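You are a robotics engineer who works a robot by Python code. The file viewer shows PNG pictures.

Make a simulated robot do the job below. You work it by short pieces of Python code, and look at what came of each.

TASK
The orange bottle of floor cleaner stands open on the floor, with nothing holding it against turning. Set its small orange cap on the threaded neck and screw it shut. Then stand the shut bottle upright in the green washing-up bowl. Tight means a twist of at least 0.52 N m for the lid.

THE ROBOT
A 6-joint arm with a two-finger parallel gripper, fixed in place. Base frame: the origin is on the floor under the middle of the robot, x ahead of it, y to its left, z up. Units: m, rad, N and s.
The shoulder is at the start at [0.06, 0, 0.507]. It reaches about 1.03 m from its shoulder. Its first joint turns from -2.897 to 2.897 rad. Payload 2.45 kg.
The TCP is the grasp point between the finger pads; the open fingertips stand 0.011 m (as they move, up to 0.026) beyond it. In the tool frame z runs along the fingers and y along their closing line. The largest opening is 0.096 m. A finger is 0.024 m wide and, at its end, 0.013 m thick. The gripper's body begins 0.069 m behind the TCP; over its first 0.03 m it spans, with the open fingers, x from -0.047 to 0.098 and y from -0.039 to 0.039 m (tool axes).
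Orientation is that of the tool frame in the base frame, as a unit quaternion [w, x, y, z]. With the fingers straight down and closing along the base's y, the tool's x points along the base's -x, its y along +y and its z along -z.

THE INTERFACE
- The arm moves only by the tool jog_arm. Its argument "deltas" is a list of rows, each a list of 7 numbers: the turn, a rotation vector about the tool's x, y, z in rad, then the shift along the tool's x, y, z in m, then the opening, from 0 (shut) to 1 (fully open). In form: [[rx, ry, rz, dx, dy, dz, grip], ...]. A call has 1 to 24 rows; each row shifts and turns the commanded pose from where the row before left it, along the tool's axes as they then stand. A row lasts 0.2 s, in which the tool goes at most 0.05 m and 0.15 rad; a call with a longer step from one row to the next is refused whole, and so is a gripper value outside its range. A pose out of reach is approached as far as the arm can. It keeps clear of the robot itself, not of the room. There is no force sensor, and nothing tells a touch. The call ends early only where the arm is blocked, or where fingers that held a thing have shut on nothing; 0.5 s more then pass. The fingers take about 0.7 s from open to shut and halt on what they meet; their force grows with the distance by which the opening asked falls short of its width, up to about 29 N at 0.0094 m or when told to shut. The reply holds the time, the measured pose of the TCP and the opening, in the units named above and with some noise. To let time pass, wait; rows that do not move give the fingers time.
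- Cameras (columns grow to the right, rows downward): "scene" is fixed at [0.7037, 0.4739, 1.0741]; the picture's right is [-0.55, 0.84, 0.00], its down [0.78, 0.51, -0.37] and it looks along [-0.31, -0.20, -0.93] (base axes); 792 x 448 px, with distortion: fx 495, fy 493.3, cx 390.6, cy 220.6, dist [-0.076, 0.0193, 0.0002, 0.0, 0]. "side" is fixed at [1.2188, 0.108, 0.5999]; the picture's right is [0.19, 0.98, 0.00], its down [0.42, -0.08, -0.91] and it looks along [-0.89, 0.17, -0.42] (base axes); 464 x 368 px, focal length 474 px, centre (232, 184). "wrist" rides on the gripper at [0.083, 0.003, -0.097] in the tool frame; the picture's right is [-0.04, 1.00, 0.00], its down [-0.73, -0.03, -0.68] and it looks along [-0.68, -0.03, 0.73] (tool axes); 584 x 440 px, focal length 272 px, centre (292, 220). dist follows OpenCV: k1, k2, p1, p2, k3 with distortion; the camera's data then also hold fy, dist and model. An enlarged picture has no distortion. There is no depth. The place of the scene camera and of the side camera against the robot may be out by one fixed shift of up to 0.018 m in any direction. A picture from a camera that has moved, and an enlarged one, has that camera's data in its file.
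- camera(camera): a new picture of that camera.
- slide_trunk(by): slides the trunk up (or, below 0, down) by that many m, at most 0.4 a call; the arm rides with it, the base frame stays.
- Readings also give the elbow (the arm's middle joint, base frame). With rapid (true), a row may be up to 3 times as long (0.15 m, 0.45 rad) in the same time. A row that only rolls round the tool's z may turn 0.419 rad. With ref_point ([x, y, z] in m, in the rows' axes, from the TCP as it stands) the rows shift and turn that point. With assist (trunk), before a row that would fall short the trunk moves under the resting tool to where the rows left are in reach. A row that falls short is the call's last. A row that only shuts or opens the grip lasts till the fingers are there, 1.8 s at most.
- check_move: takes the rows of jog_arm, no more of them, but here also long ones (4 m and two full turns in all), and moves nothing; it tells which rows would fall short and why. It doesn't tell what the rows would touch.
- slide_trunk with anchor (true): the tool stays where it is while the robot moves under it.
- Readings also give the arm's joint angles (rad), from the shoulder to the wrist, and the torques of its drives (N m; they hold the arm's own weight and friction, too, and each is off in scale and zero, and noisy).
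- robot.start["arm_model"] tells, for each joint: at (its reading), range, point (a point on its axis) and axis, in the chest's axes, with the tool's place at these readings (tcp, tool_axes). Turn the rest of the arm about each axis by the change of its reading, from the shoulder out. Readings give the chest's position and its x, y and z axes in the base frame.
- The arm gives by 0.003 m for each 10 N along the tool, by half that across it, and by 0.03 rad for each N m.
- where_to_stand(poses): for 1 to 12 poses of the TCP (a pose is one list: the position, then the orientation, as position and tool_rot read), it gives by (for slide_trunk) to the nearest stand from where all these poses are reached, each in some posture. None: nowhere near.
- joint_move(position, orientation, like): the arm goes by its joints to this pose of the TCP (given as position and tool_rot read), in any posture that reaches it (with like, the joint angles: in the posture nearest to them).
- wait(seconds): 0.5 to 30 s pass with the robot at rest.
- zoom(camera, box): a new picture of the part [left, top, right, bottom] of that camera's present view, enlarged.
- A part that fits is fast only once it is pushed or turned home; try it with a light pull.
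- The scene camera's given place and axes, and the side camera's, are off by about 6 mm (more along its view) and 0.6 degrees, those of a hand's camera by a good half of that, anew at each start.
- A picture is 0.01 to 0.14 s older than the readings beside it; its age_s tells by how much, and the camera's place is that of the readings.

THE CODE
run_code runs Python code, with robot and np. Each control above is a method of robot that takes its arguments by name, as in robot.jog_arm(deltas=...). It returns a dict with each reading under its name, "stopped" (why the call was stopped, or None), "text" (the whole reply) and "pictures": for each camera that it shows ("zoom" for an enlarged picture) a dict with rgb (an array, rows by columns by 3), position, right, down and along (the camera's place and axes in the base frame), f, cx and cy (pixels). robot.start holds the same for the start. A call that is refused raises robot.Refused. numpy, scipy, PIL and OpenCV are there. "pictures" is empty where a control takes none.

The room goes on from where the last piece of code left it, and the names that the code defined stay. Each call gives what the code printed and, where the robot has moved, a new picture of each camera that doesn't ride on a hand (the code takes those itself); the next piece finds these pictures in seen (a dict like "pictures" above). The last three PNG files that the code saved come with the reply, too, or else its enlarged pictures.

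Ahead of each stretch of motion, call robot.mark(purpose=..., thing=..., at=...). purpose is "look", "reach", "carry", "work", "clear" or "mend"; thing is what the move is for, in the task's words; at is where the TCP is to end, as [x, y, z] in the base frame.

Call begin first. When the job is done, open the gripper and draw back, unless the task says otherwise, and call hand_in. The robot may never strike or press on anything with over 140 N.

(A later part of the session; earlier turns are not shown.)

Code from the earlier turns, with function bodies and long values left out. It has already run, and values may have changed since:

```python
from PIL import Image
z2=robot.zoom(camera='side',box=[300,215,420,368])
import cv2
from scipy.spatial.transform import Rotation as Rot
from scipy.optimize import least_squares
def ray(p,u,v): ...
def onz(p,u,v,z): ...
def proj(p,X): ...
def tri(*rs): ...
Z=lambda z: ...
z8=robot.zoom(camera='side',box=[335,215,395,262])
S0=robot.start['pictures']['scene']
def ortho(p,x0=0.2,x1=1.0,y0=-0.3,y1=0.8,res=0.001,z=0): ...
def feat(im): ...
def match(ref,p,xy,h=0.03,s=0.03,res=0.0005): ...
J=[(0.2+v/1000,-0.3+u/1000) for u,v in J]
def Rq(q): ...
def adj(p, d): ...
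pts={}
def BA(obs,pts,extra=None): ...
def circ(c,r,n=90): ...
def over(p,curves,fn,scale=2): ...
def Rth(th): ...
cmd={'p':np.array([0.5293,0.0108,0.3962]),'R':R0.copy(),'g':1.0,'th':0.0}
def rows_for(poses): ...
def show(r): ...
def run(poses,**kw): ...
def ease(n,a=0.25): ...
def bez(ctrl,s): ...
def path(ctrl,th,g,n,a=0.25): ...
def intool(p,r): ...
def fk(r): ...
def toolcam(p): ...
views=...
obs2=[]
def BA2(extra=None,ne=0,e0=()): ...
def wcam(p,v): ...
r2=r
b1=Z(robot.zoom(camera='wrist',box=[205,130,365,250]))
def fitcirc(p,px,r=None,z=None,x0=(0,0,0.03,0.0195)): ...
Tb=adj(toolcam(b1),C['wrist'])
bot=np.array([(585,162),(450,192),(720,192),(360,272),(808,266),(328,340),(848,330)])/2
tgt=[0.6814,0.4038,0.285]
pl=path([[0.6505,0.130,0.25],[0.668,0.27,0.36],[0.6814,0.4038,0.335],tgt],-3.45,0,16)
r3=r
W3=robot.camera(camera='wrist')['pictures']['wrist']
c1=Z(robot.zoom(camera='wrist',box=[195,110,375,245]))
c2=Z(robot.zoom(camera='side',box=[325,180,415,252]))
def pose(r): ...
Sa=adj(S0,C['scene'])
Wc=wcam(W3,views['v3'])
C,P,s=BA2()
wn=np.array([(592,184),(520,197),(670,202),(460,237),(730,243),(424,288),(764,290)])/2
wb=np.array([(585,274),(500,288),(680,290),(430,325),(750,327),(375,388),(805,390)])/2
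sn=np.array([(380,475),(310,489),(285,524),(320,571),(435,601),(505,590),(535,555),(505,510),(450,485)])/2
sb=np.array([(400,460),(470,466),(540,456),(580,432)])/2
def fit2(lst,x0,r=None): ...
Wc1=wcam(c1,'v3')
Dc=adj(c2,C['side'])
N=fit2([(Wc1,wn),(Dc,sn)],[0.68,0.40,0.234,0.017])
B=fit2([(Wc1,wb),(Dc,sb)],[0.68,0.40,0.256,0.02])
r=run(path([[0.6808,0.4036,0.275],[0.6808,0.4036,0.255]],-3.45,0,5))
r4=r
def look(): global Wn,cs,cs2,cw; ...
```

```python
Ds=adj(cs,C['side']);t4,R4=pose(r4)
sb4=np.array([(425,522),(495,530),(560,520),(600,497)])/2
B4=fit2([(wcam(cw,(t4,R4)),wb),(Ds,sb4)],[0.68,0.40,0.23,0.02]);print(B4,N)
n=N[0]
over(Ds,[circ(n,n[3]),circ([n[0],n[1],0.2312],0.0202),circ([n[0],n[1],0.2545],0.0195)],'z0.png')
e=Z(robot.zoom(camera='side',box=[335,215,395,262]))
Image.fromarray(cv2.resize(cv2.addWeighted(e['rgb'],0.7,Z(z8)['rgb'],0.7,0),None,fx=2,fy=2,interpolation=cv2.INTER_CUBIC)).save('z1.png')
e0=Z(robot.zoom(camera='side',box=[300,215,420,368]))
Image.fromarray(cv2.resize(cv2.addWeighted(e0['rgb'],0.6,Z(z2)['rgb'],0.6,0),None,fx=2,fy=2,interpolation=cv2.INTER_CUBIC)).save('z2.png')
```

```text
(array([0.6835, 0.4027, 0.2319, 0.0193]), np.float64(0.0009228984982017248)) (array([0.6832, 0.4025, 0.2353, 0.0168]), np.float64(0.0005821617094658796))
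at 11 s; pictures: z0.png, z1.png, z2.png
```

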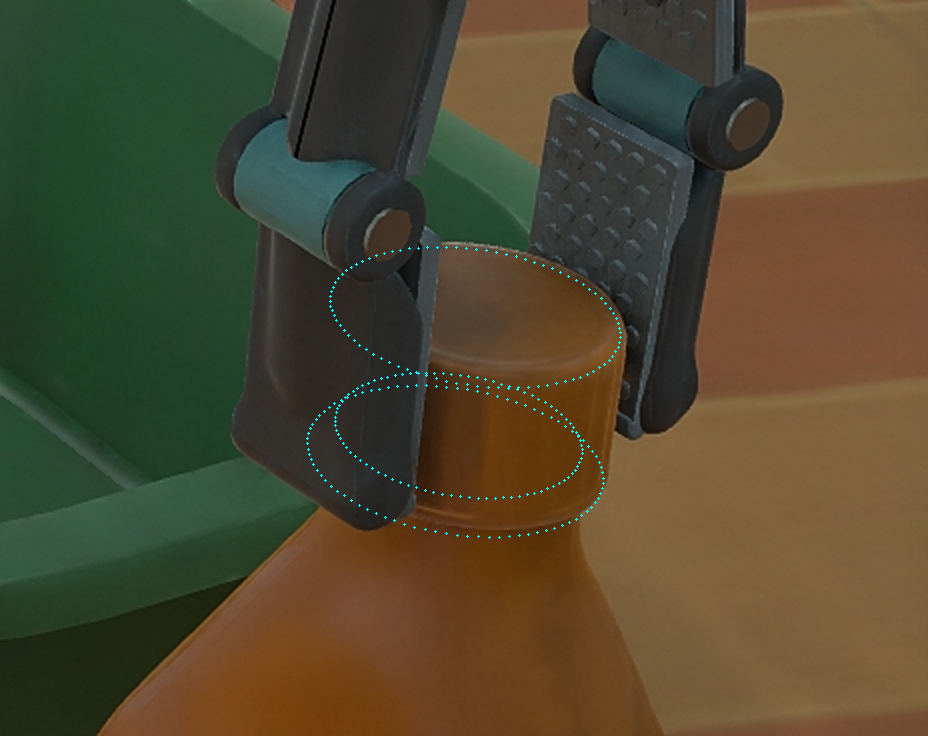

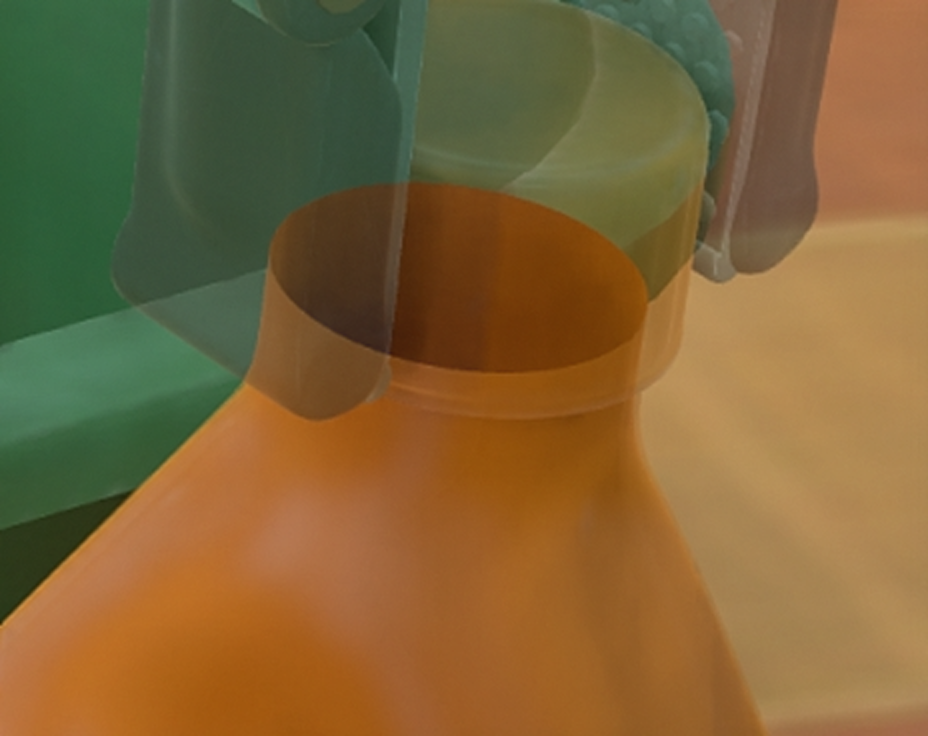

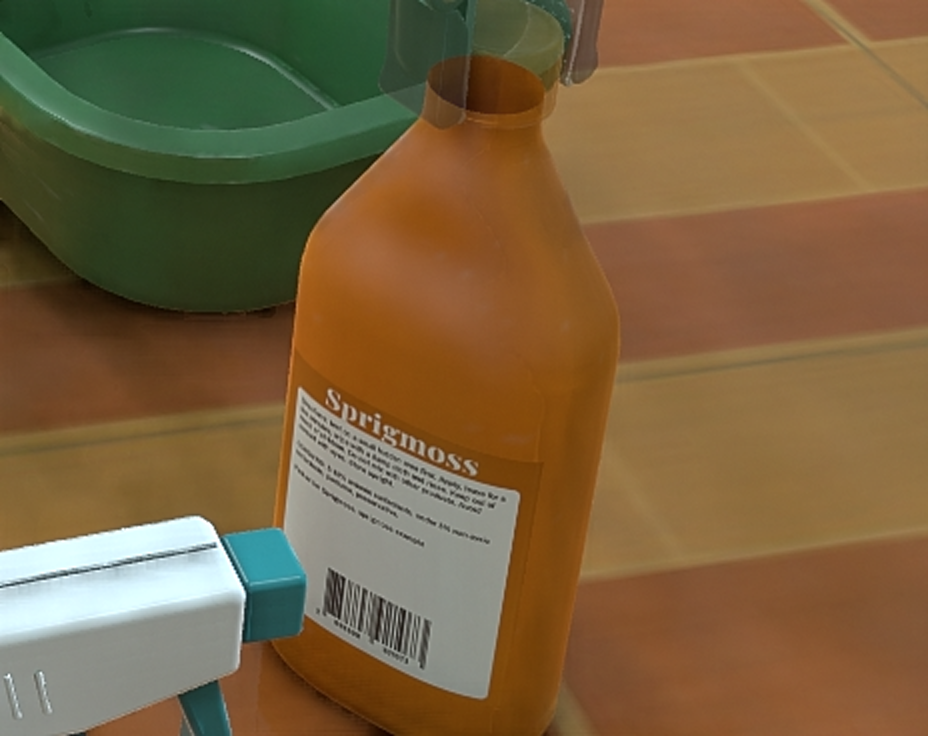

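```python
cs4=cs;e4=e
robot.mark(purpose='work',thing='small orange cap',at=[0.6808,0.4034,0.2535])
q=np.array([0.6808,0.4034,0.2535])
ths=-3.45+np.cumsum([0.14,0.25]+[0.335]*7+[0.26,0.145])
r=run([(q,t,0) for t in ths]);r5=r;print(fk(r)[0])
def look2(fn=True):
    global Wn,e,e0
    Wn=robot.camera(camera='wrist')['pictures']['wrist']
    e=Z(robot.zoom(camera='side',box=[335,215,395,262]));e0=Z(robot.zoom(camera='side',box=[300,215,420,368]))
    over(Wn,[],'z0.png');over(e,[],'z1.png');over(e0,[],'z2.png')
look2()
```

```text
t 13.3 stop None pos [0.6808, 0.4035, 0.2552] err mm [0.  0.1 1.7] rot err [ 0.0003 -0.002   0.0007] w 0.0398 
  q [-0.576, 1.134, 0.0, 0.993, 0.0, 1.012, 0.265] tau [-0.67, -32.85, 1.36, -6.2, -0.29, 0.48, 0.23]
[0.6821 0.4037 0.2571]
at 13 s; pictures: scene, side, z0.png, z1.png, z2.png
```

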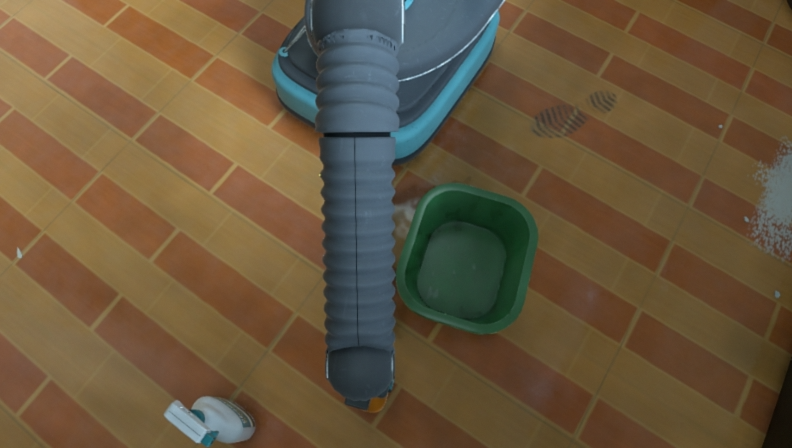

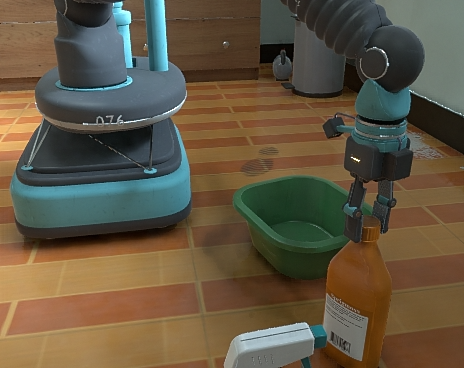

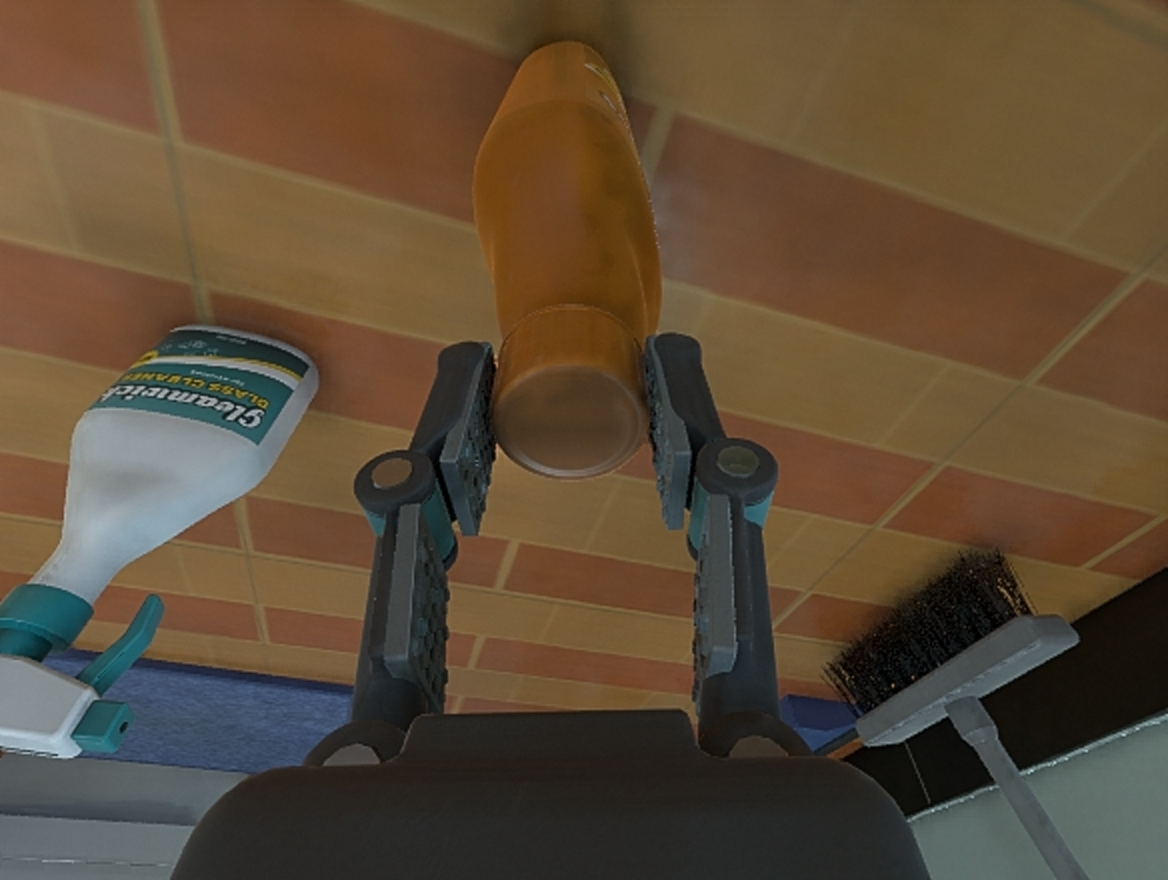

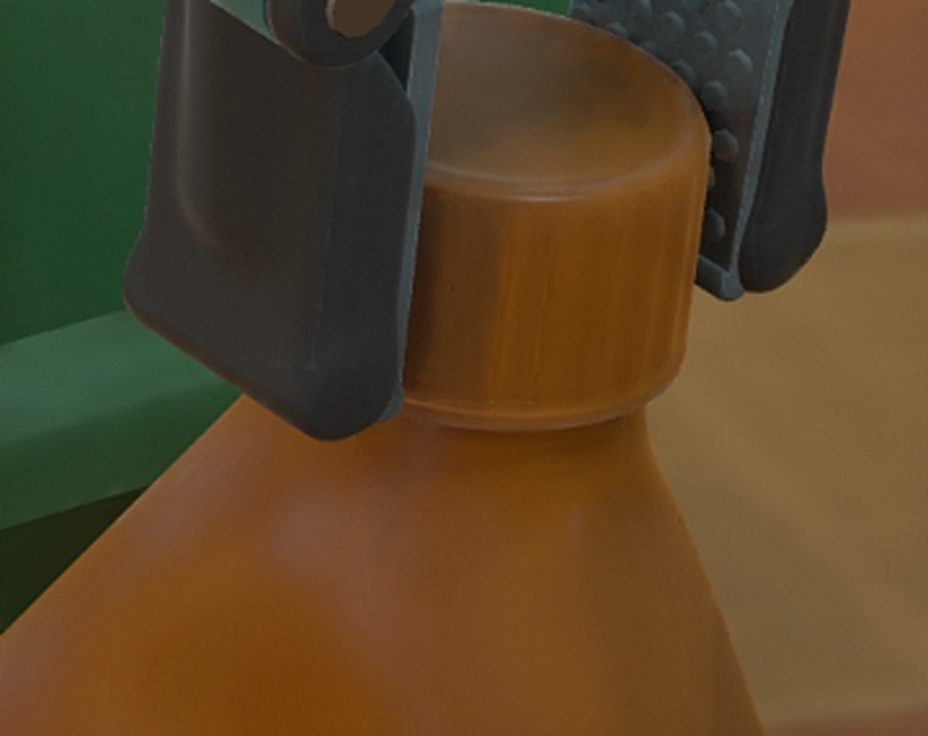

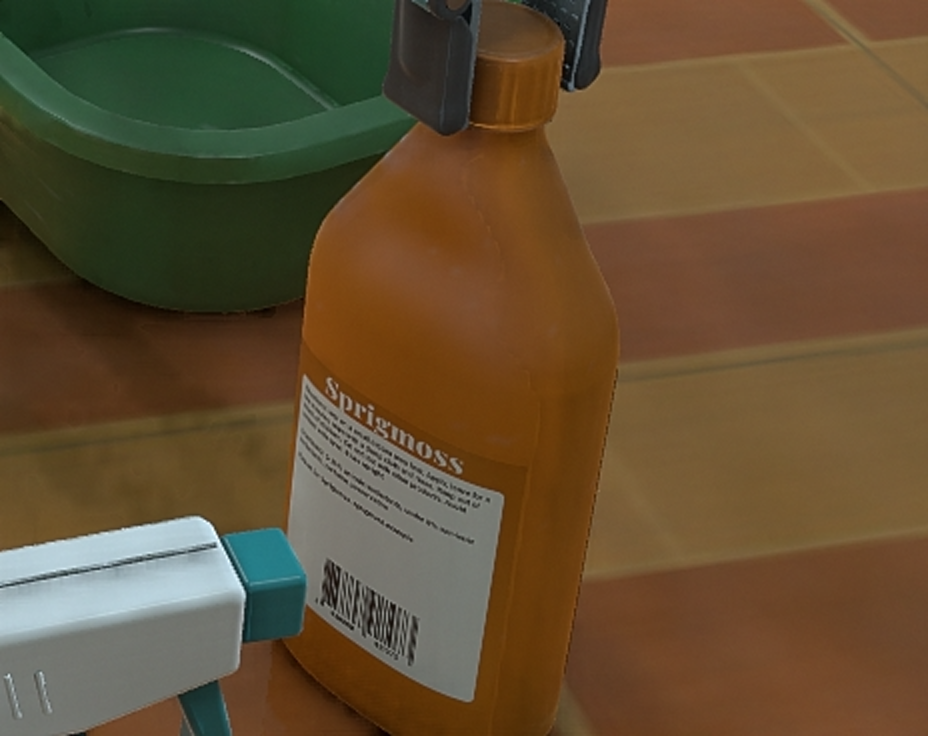

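```python
e5=e;e05=e0
robot.mark(purpose='work',thing='small orange cap',at=[0.6808,0.4034,0.248])
r=run(path([[0.6808,0.4034,0.248]],-0.03,0,2,a=0.01)+[([0.6808,0.4034,0.248],t,0) for t in(0.25,0.55,0.85,1.05)]);r6=r;print(fk(r)[0])
look2()
```

```text
t 15.0 stop None pos [0.6824, 0.4037, 0.2547] err mm [1.6 0.3 6.7] rot err [-0.002  -0.0035 -0.0055] w 0.0398 
  q [-0.576, 1.138, 0.0, 0.991, -0.002, 1.011, 1.621] tau [-0.93, -27.65, 1.37, -5.13, -0.2, -0.65, 0.28]
[0.6821 0.4033 0.2548]
at 15 s; pictures: scene, side, z0.png, z1.png, z2.png
```

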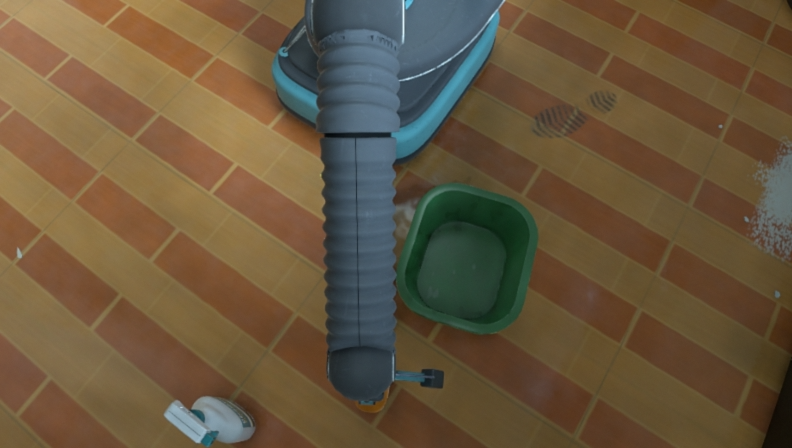

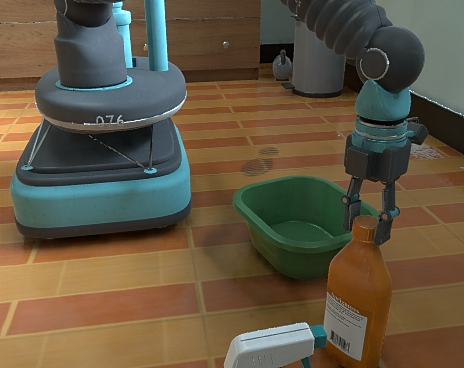

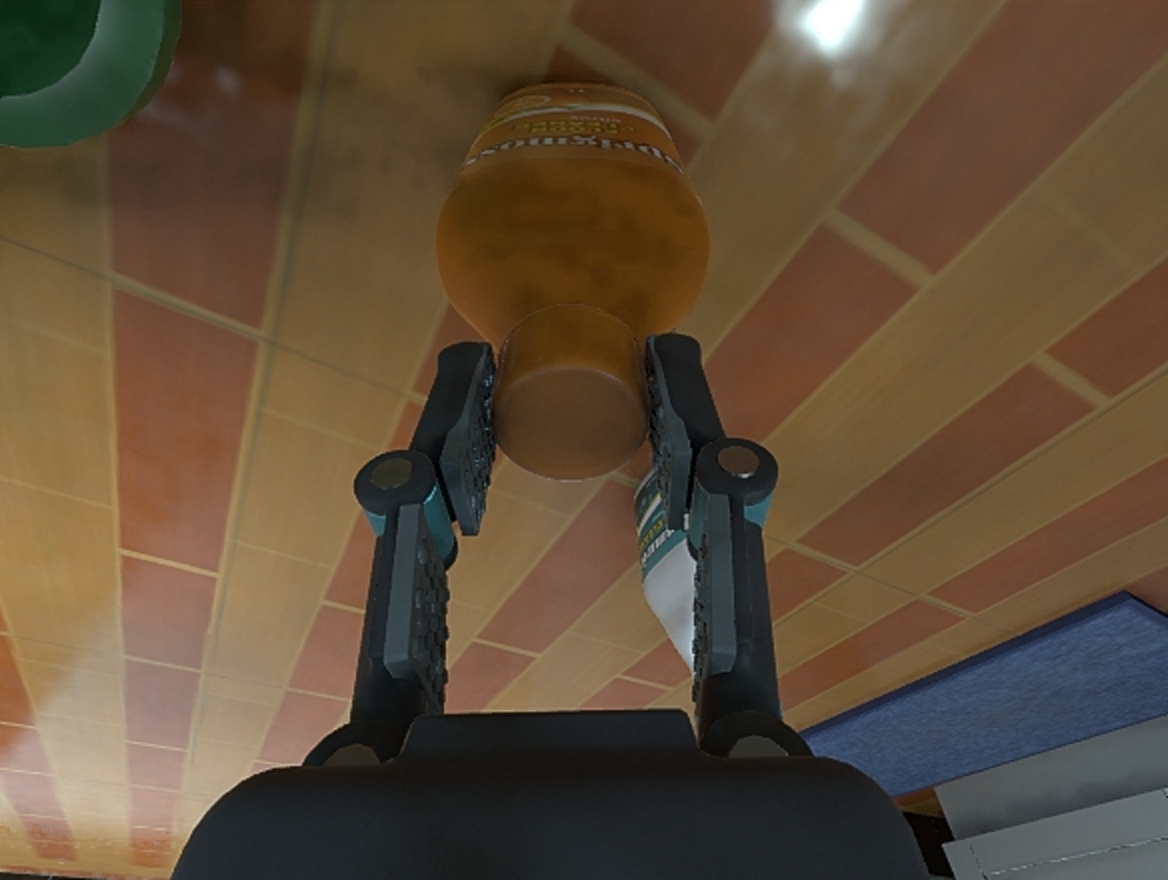

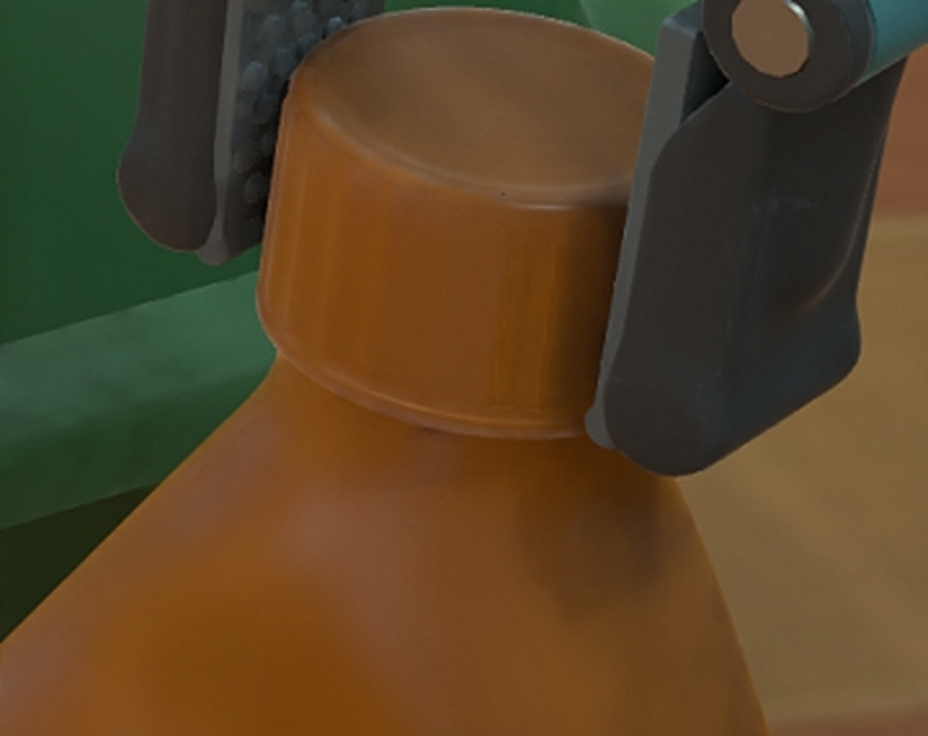

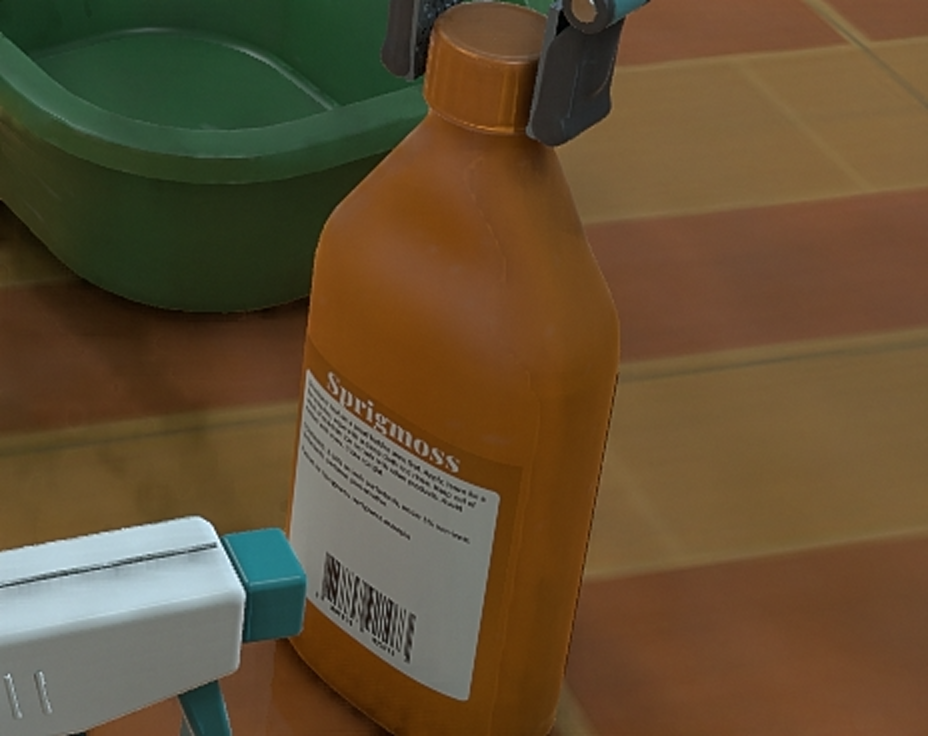

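```python
e6=e;e06=e0;W6=Wn
q=[0.6808,0.4034,0.245]
robot.mark(purpose='work',thing='small orange cap',at=q)
r=run([(q,t,0) for t in(1.17,1.39,1.61,1.83,2.03,2.18,2.28)]);r7=r;print(fk(r)[0],r['text'])
look2()
```

```text
t 16.8 stop None pos [0.6824, 0.4046, 0.2525] err mm [1.6 1.2 7.5] rot err [-0.0025  0.0055 -0.0076] w 0.0392 
  q [-0.576, 1.14, 0.0, 0.99, -0.002, 1.005, 2.848] tau [0.52, -26.16, 1.78, -3.85, -0.37, 0.09, 0.19]
[0.6832 0.404  0.2537] clock: 16.8
position: [0.6824, 0.4046, 0.2525]
tool_rot: [0.0, 0.907, 0.421, 0.003]
grip_width: 0.0392
joint angles: [-0.576, 1.14, 0.0, 0.99, -0.002, 1.005, 2.848]
joint torques: [0.52, -26.16, 1.78, -3.85, -0.37, 0.09, 0.19]
elbow: [0.3888, 0.218, 0.6438]
joints allow a turn about the tool's z of: [0.0, -5.76]
trunk travel left (down, up): [-0.042, 0.108]
chest position: [-0.0001, -0.0002, 0.5075]
chest axes: [[1.0, 0.0, 0.0008], [0.0, 1.0, 0.0003], [-0.0008, -0.0003, 1.0]]
at 17 s; pictures: scene, side, z0.png, z1.png, z2.png
```

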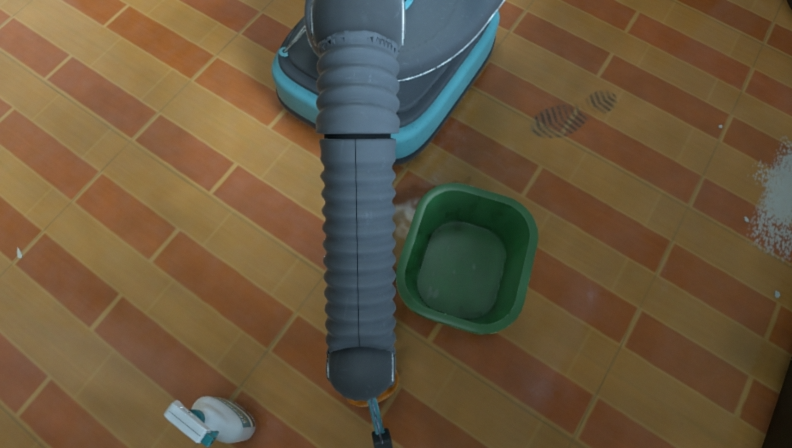

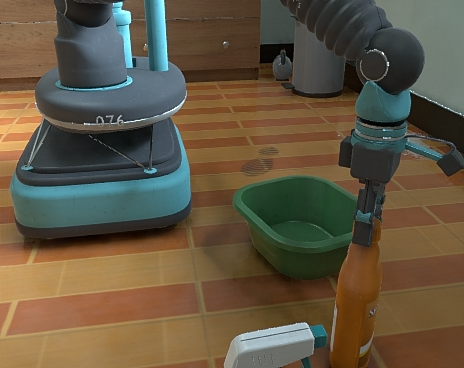

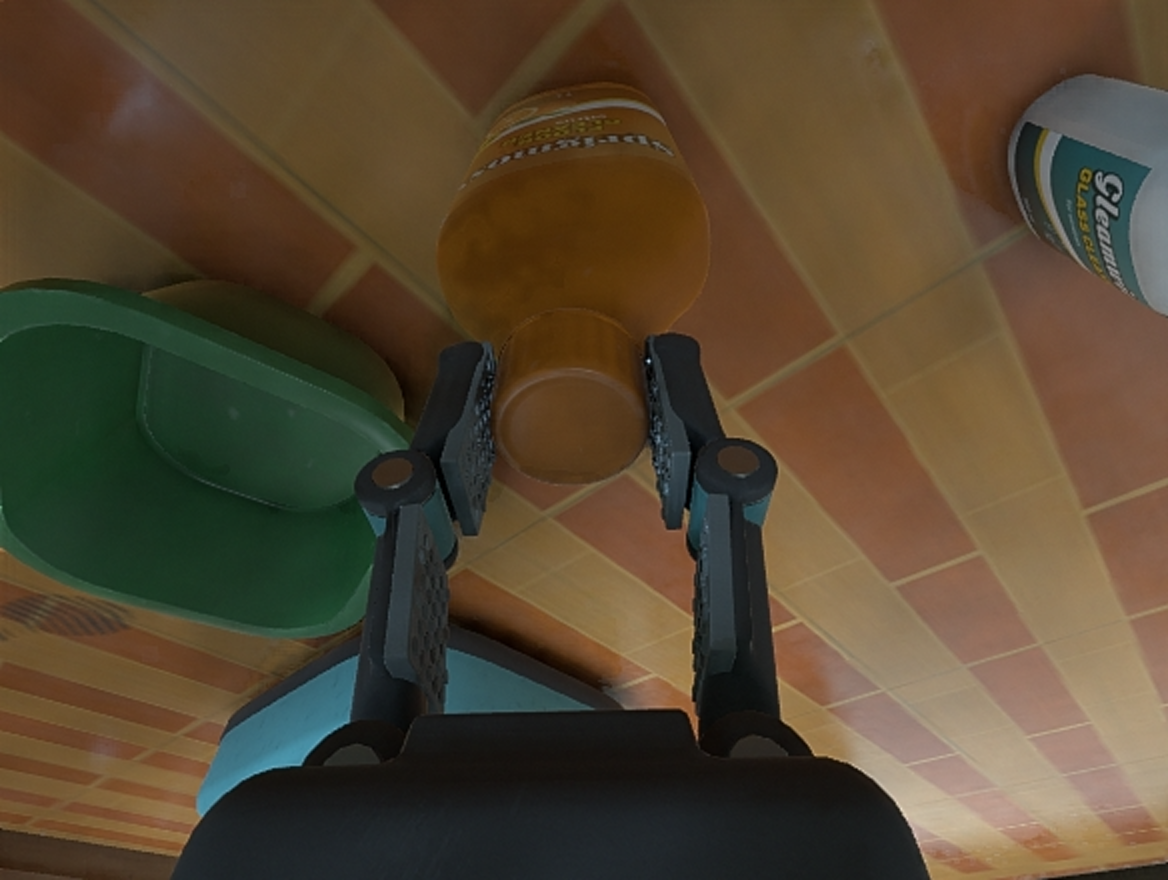

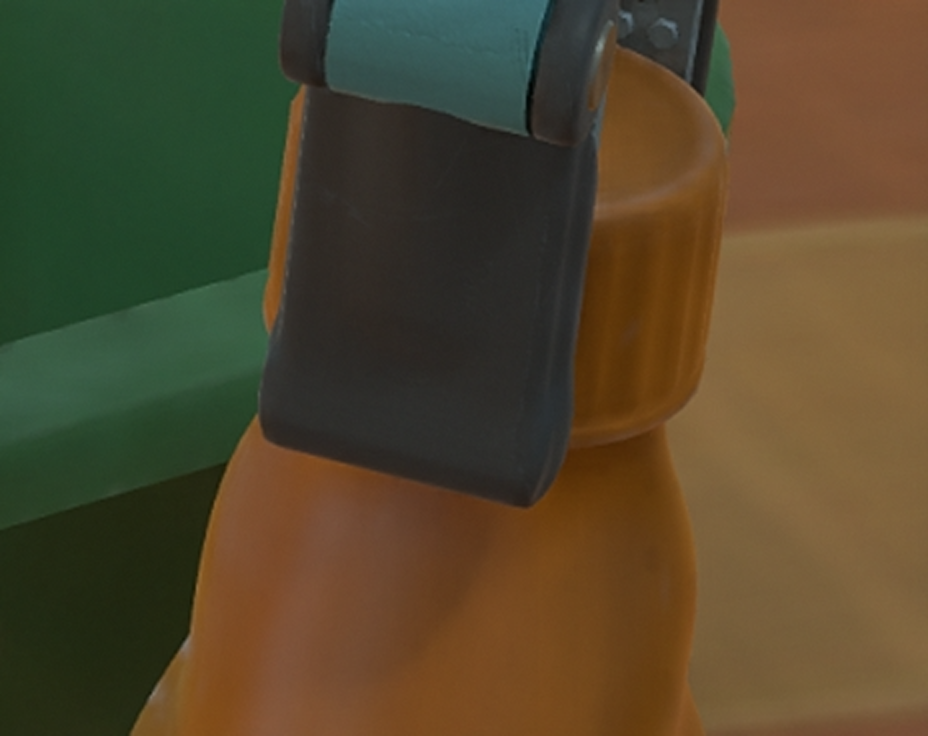

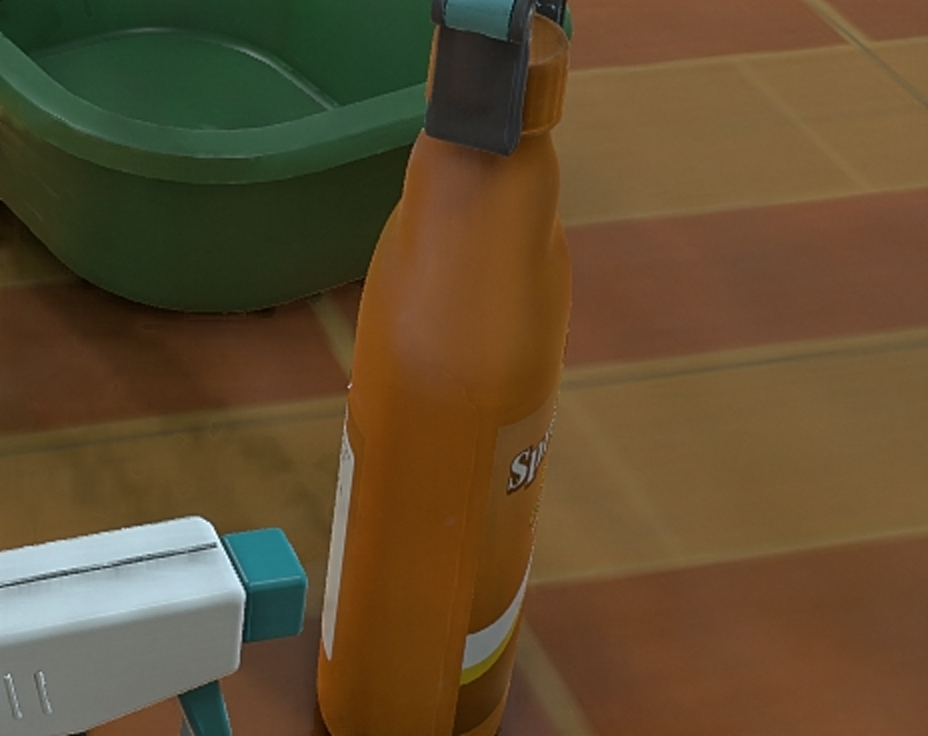

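```python
e7=e;e07=e0;W7=Wn
k7=Z(robot.zoom(camera='wrist',box=[225,145,345,250]));k7b=Z(robot.zoom(camera='wrist',box=[200,30,380,165]))
rs=[robot.wait(seconds=0.5) for i in range(3)]
for x in rs: show(x)
tau0=np.array(r3['joint torques'])
tau0[[0,4,5,6]]=[-0.6,-0.41,0.19,0.165]
idx=[0,1,3,4,5,6]
def wrench(r,t0=tau0):
    Jm=fk(r)[2][:,idx];return np.linalg.solve(Jm.T,(np.array(r['joint torques'])-t0)[idx])
for x in [r4,r5,r6,r7]+rs: print(wrench(x))
def top(p,z,ext=0.07,res=0.0002):
    T=adj(toolcam(p),C['wrist']);return ortho(T,-ext,ext,-ext,ext,res,z)
Image.fromarray(np.hstack([top(W6,0.115),top(W7,0.115)])).save('z0.png')
def enh(im,s=2):
    g=cv2.cvtColor(im,cv2.COLOR_RGB2GRAY).astype(np.float32);d=cv2.GaussianBlur(g,(0,0),1)-cv2.GaussianBlur(g,(0,0),10)
    return cv2.resize(np.clip(128+d*18,0,255).astype(np.uint8),None,fx=s,fy=s,interpolation=cv2.INTER_CUBIC)
Image.fromarray(np.hstack([enh(top(p,0.004,0.03,0.0001),1) for p in (b1,cw,k7)])).save('z1.png')
over(k7,[],'z2.png')
```

```text
t 17.3 stop None pos [0.6821, 0.4045, 0.2524] err mm [1.3 1.1 7.4] rot err [-0.0033  0.0073 -0.0031] w 0.0392 
  q [-0.576, 1.138, 0.0, 0.993, -0.002, 1.002, 2.852] tau [-0.12, -25.12, 1.52, -3.8, -0.33, 0.79, 0.14]
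t 17.8 stop None pos [0.6822, 0.4046, 0.2524] err mm [1.4 1.2 7.4] rot err [-0.0033  0.0073 -0.0031] w 0.0392 
  q [-0.576, 1.138, 0.0, 0.995, -0.002, 1.002, 2.854] tau [-0.26, -25.8, 1.31, -3.37, -0.37, 0.62, 0.25]
t 18.3 stop None pos [0.6822, 0.4048, 0.2524] err mm [1.4 1.4 7.4] rot err [-0.006   0.0083 -0.0031] w 0.0392 
  q [-0.576, 1.138, 0.0, 0.995, -0.003, 1.0, 2.857] tau [-0.58, -25.15, 1.62, -4.06, -0.42, 0.5, 0.03]
[ 3.7783  3.1528 -8.8695 -0.4178  0.7584 -0.027 ]
[-0.0216  0.2031 -9.6931 -0.1152  0.2886 -0.0649]
[  3.8609   3.2204 -18.4366  -0.1098   0.2378  -0.1153]
[  3.9473   0.8019 -19.3991  -0.087    0.7797  -0.0238]
[  7.8819   4.3059 -20.0914  -1.174    2.2729   0.0227]
[  3.1365   1.6279 -19.1814  -0.5911   1.0237  -0.0867]
[  8.0819   4.9989 -20.4836  -1.2037   2.0513   0.1298]
at 18 s; pictures: scene, side, z0.png, z1.png, z2.png
```

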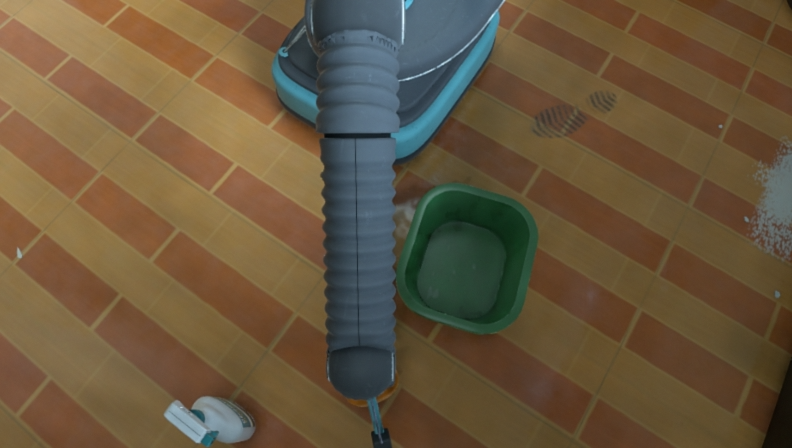

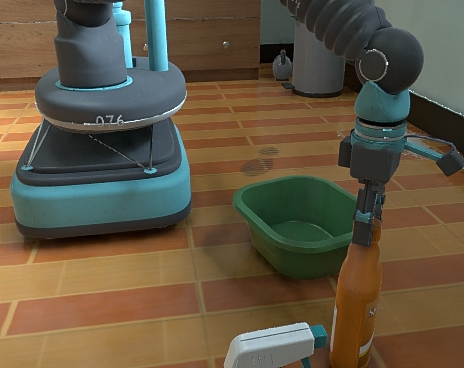

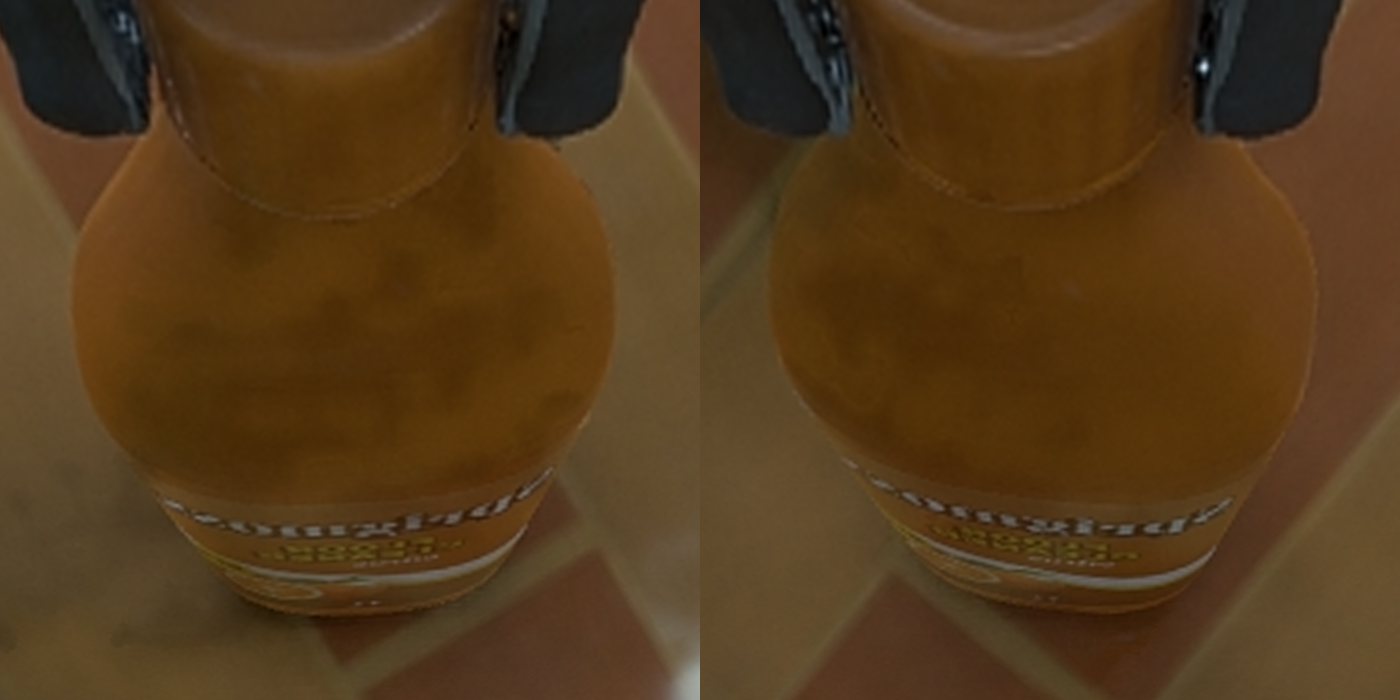

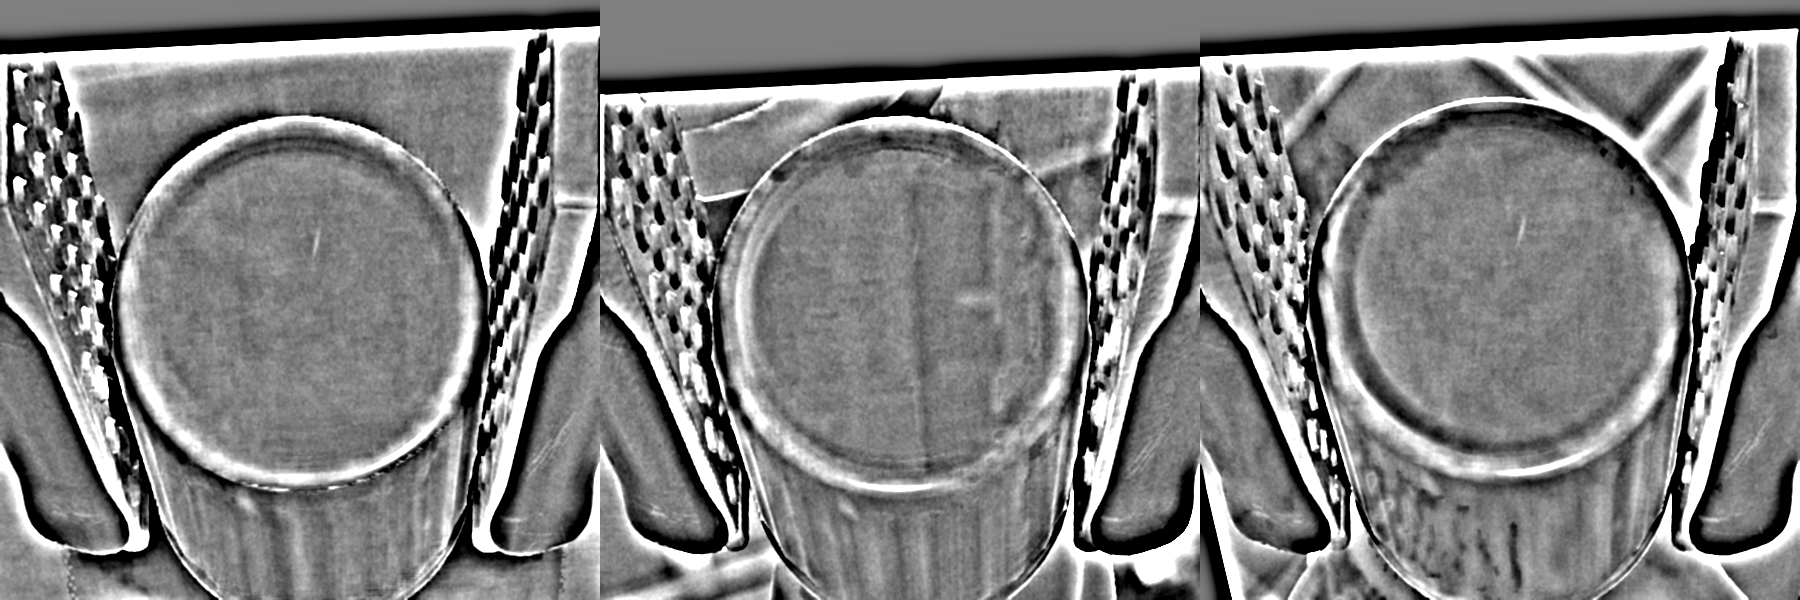

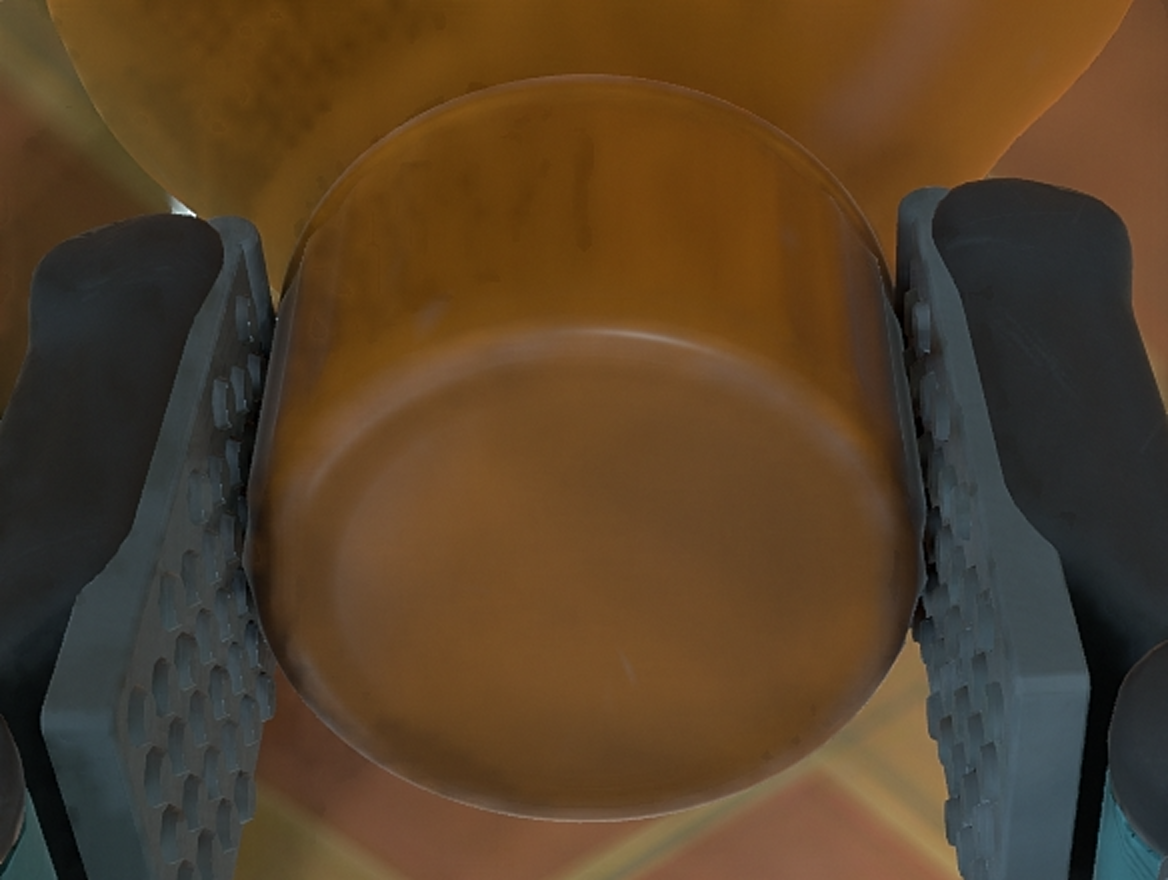

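```python
f1=Z(robot.zoom(camera='side',box=[320,300,400,368]))
f2=Z(robot.zoom(camera='side',box=[325,240,405,308]))
f3=Z(robot.zoom(camera='side',box=[335,208,395,255]))
def vplane(p,c,zr,half=0.07,res=0.0002):
    d=np.array(c[:2])-p['position'][:2];d/=np.linalg.norm(d);t=np.array([d[1],-d[0]])
    S,Zz=np.meshgrid(np.arange(-half,half,res),np.arange(zr[1],zr[0],-res))
    X=np.c_[c[0]+S.ravel()*t[0],c[1]+S.ravel()*t[1],Zz.ravel()]
    uv=proj(p,X).astype(np.float32)
    im=cv2.remap(p['rgb'],uv[:,0].reshape(S.shape),uv[:,1].reshape(S.shape),cv2.INTER_CUBIC)
    im[::4,im.shape[1]//2]=(0,255,255);return im
ims=[vplane(adj(p,C['side']),n,(-0.01,0.27),res=0.0003) for p in (Z(z2),e06,e07)]
Image.fromarray(np.hstack(ims)).save('z0.png')
ims=[vplane(adj(p,C['side']),n,(0.2,0.28),half=0.04,res=0.0002) for p in (e4,e5,e6,f3)]
Image.fromarray(np.hstack(ims)).save('z1.png')
over(k7b,[],'z2.png')
```

```text
at 18 s; pictures: z0.png, z1.png, z2.png
```

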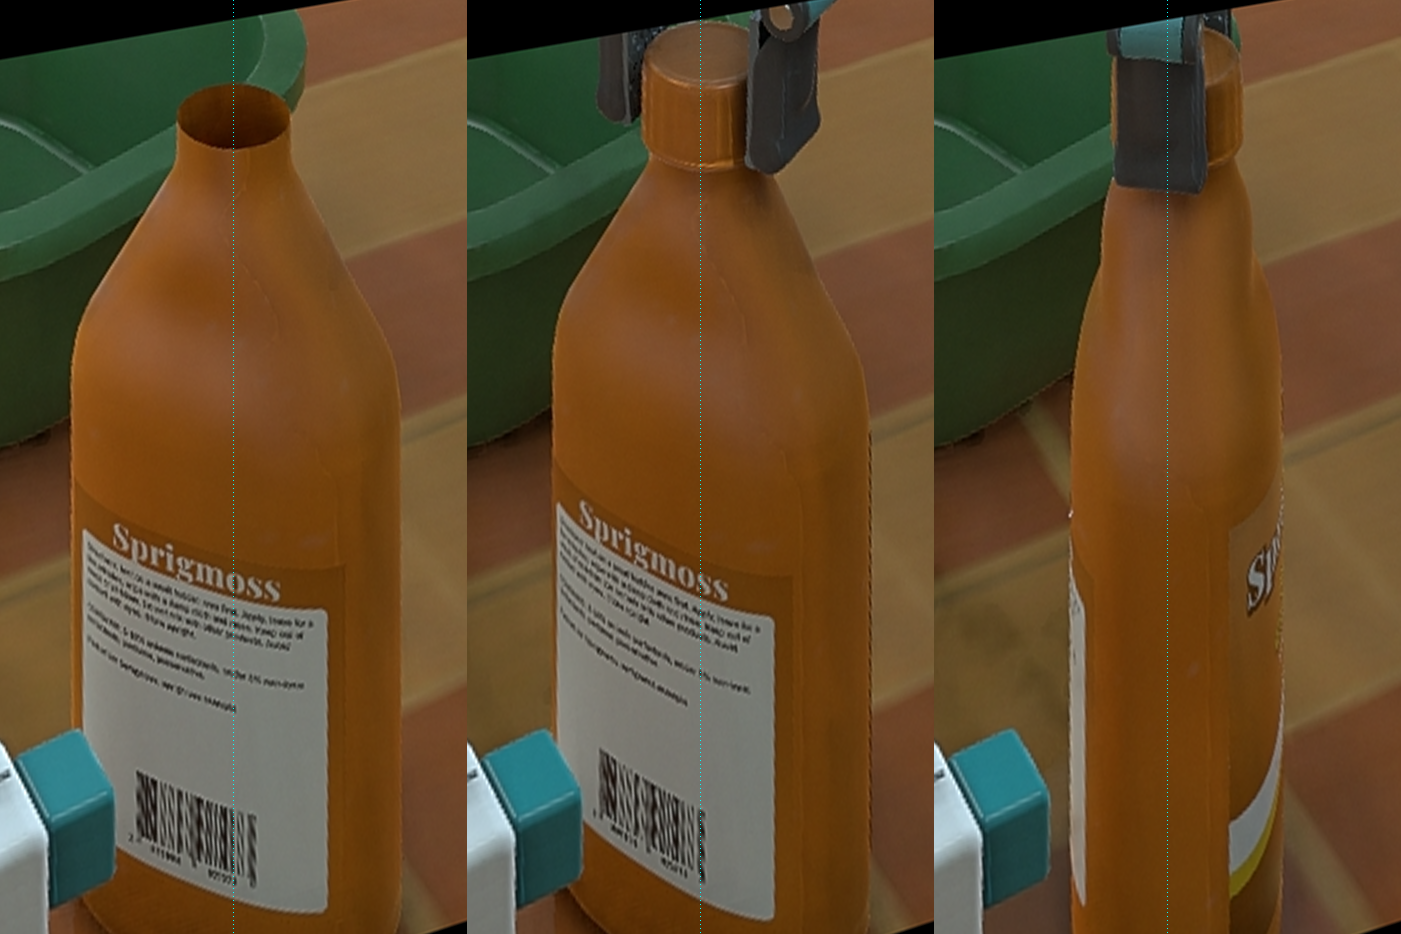

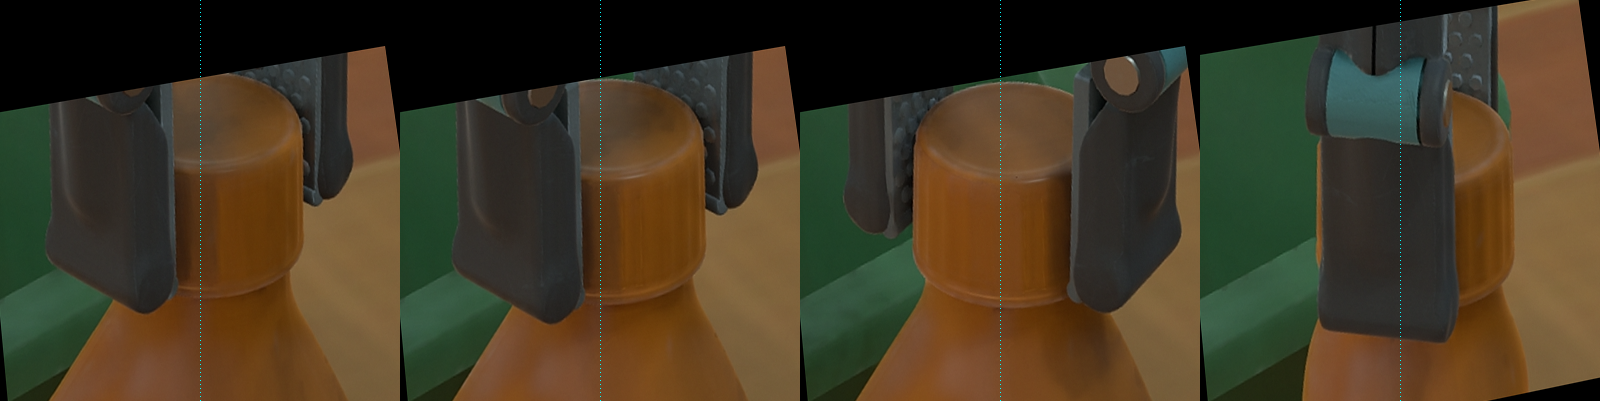

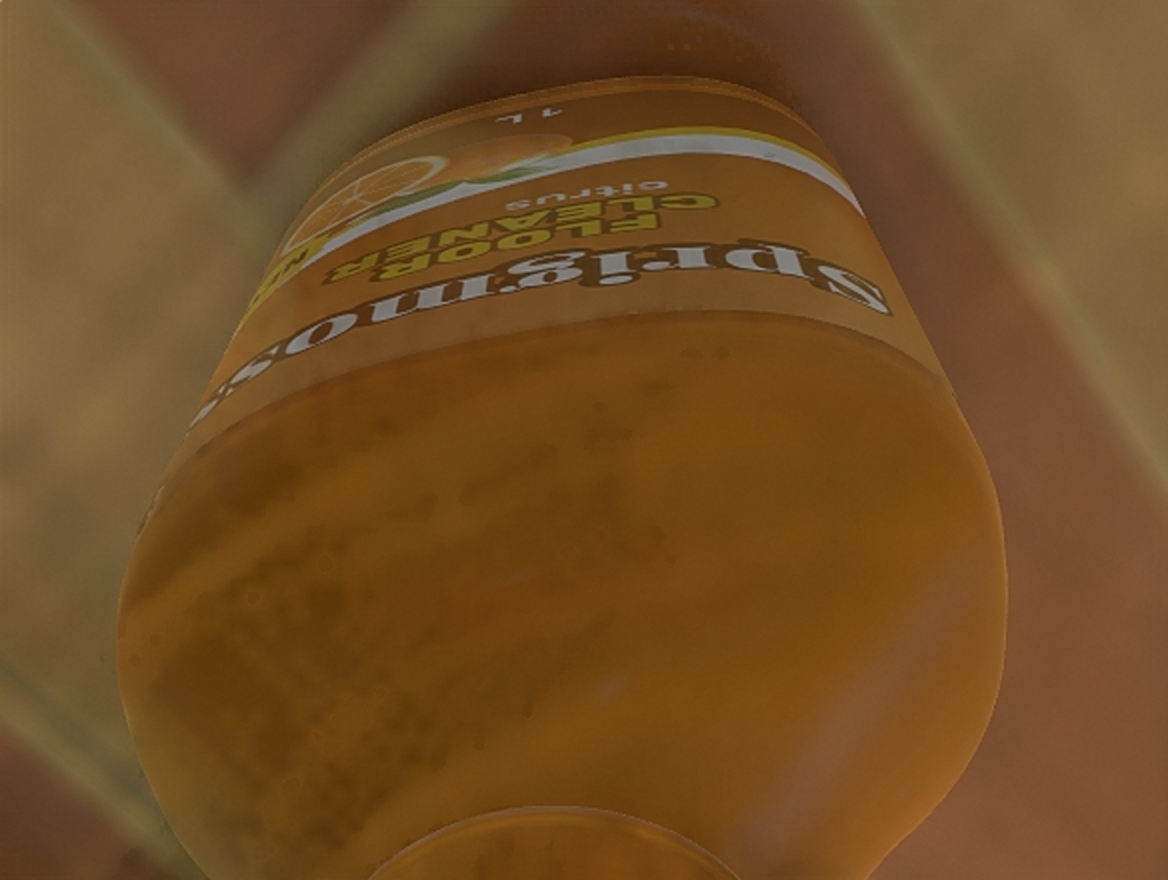

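```python
q=[0.6815,0.4045,0.254]
robot.mark(purpose='reach',thing='small orange cap',at=q)
ths=2.28-np.cumsum([0.2,0.38,0.41,0.41,0.41,0.38,0.2])
r=run([(q,2.28,0),(q,2.28,0.56)]+[(q,t,0.56) for t in ths]);r8=r;print(fk(r)[0],cmd['th'])
look2();W8=Wn;e8=e;e08=e0
k8=Z(robot.zoom(camera='wrist',box=[225,145,345,250]));over(k8,[],'z0.png')
```

```text
t 21.0 stop None pos [0.6827, 0.4048, 0.2536] err mm [ 1.2  0.3 -0.4] rot err [ 0.0002 -0.004  -0.0021] w 0.0532 
  q [-0.578, 1.14, 0.0, 0.99, -0.003, 1.011, 0.464] tau [-0.36, -39.76, 1.51, -9.73, -0.33, 0.08, 0.2]
[0.6817 0.4046 0.2536] -0.11000000000000032
at 21 s; pictures: scene, side, z1.png, z2.png, z0.png
```

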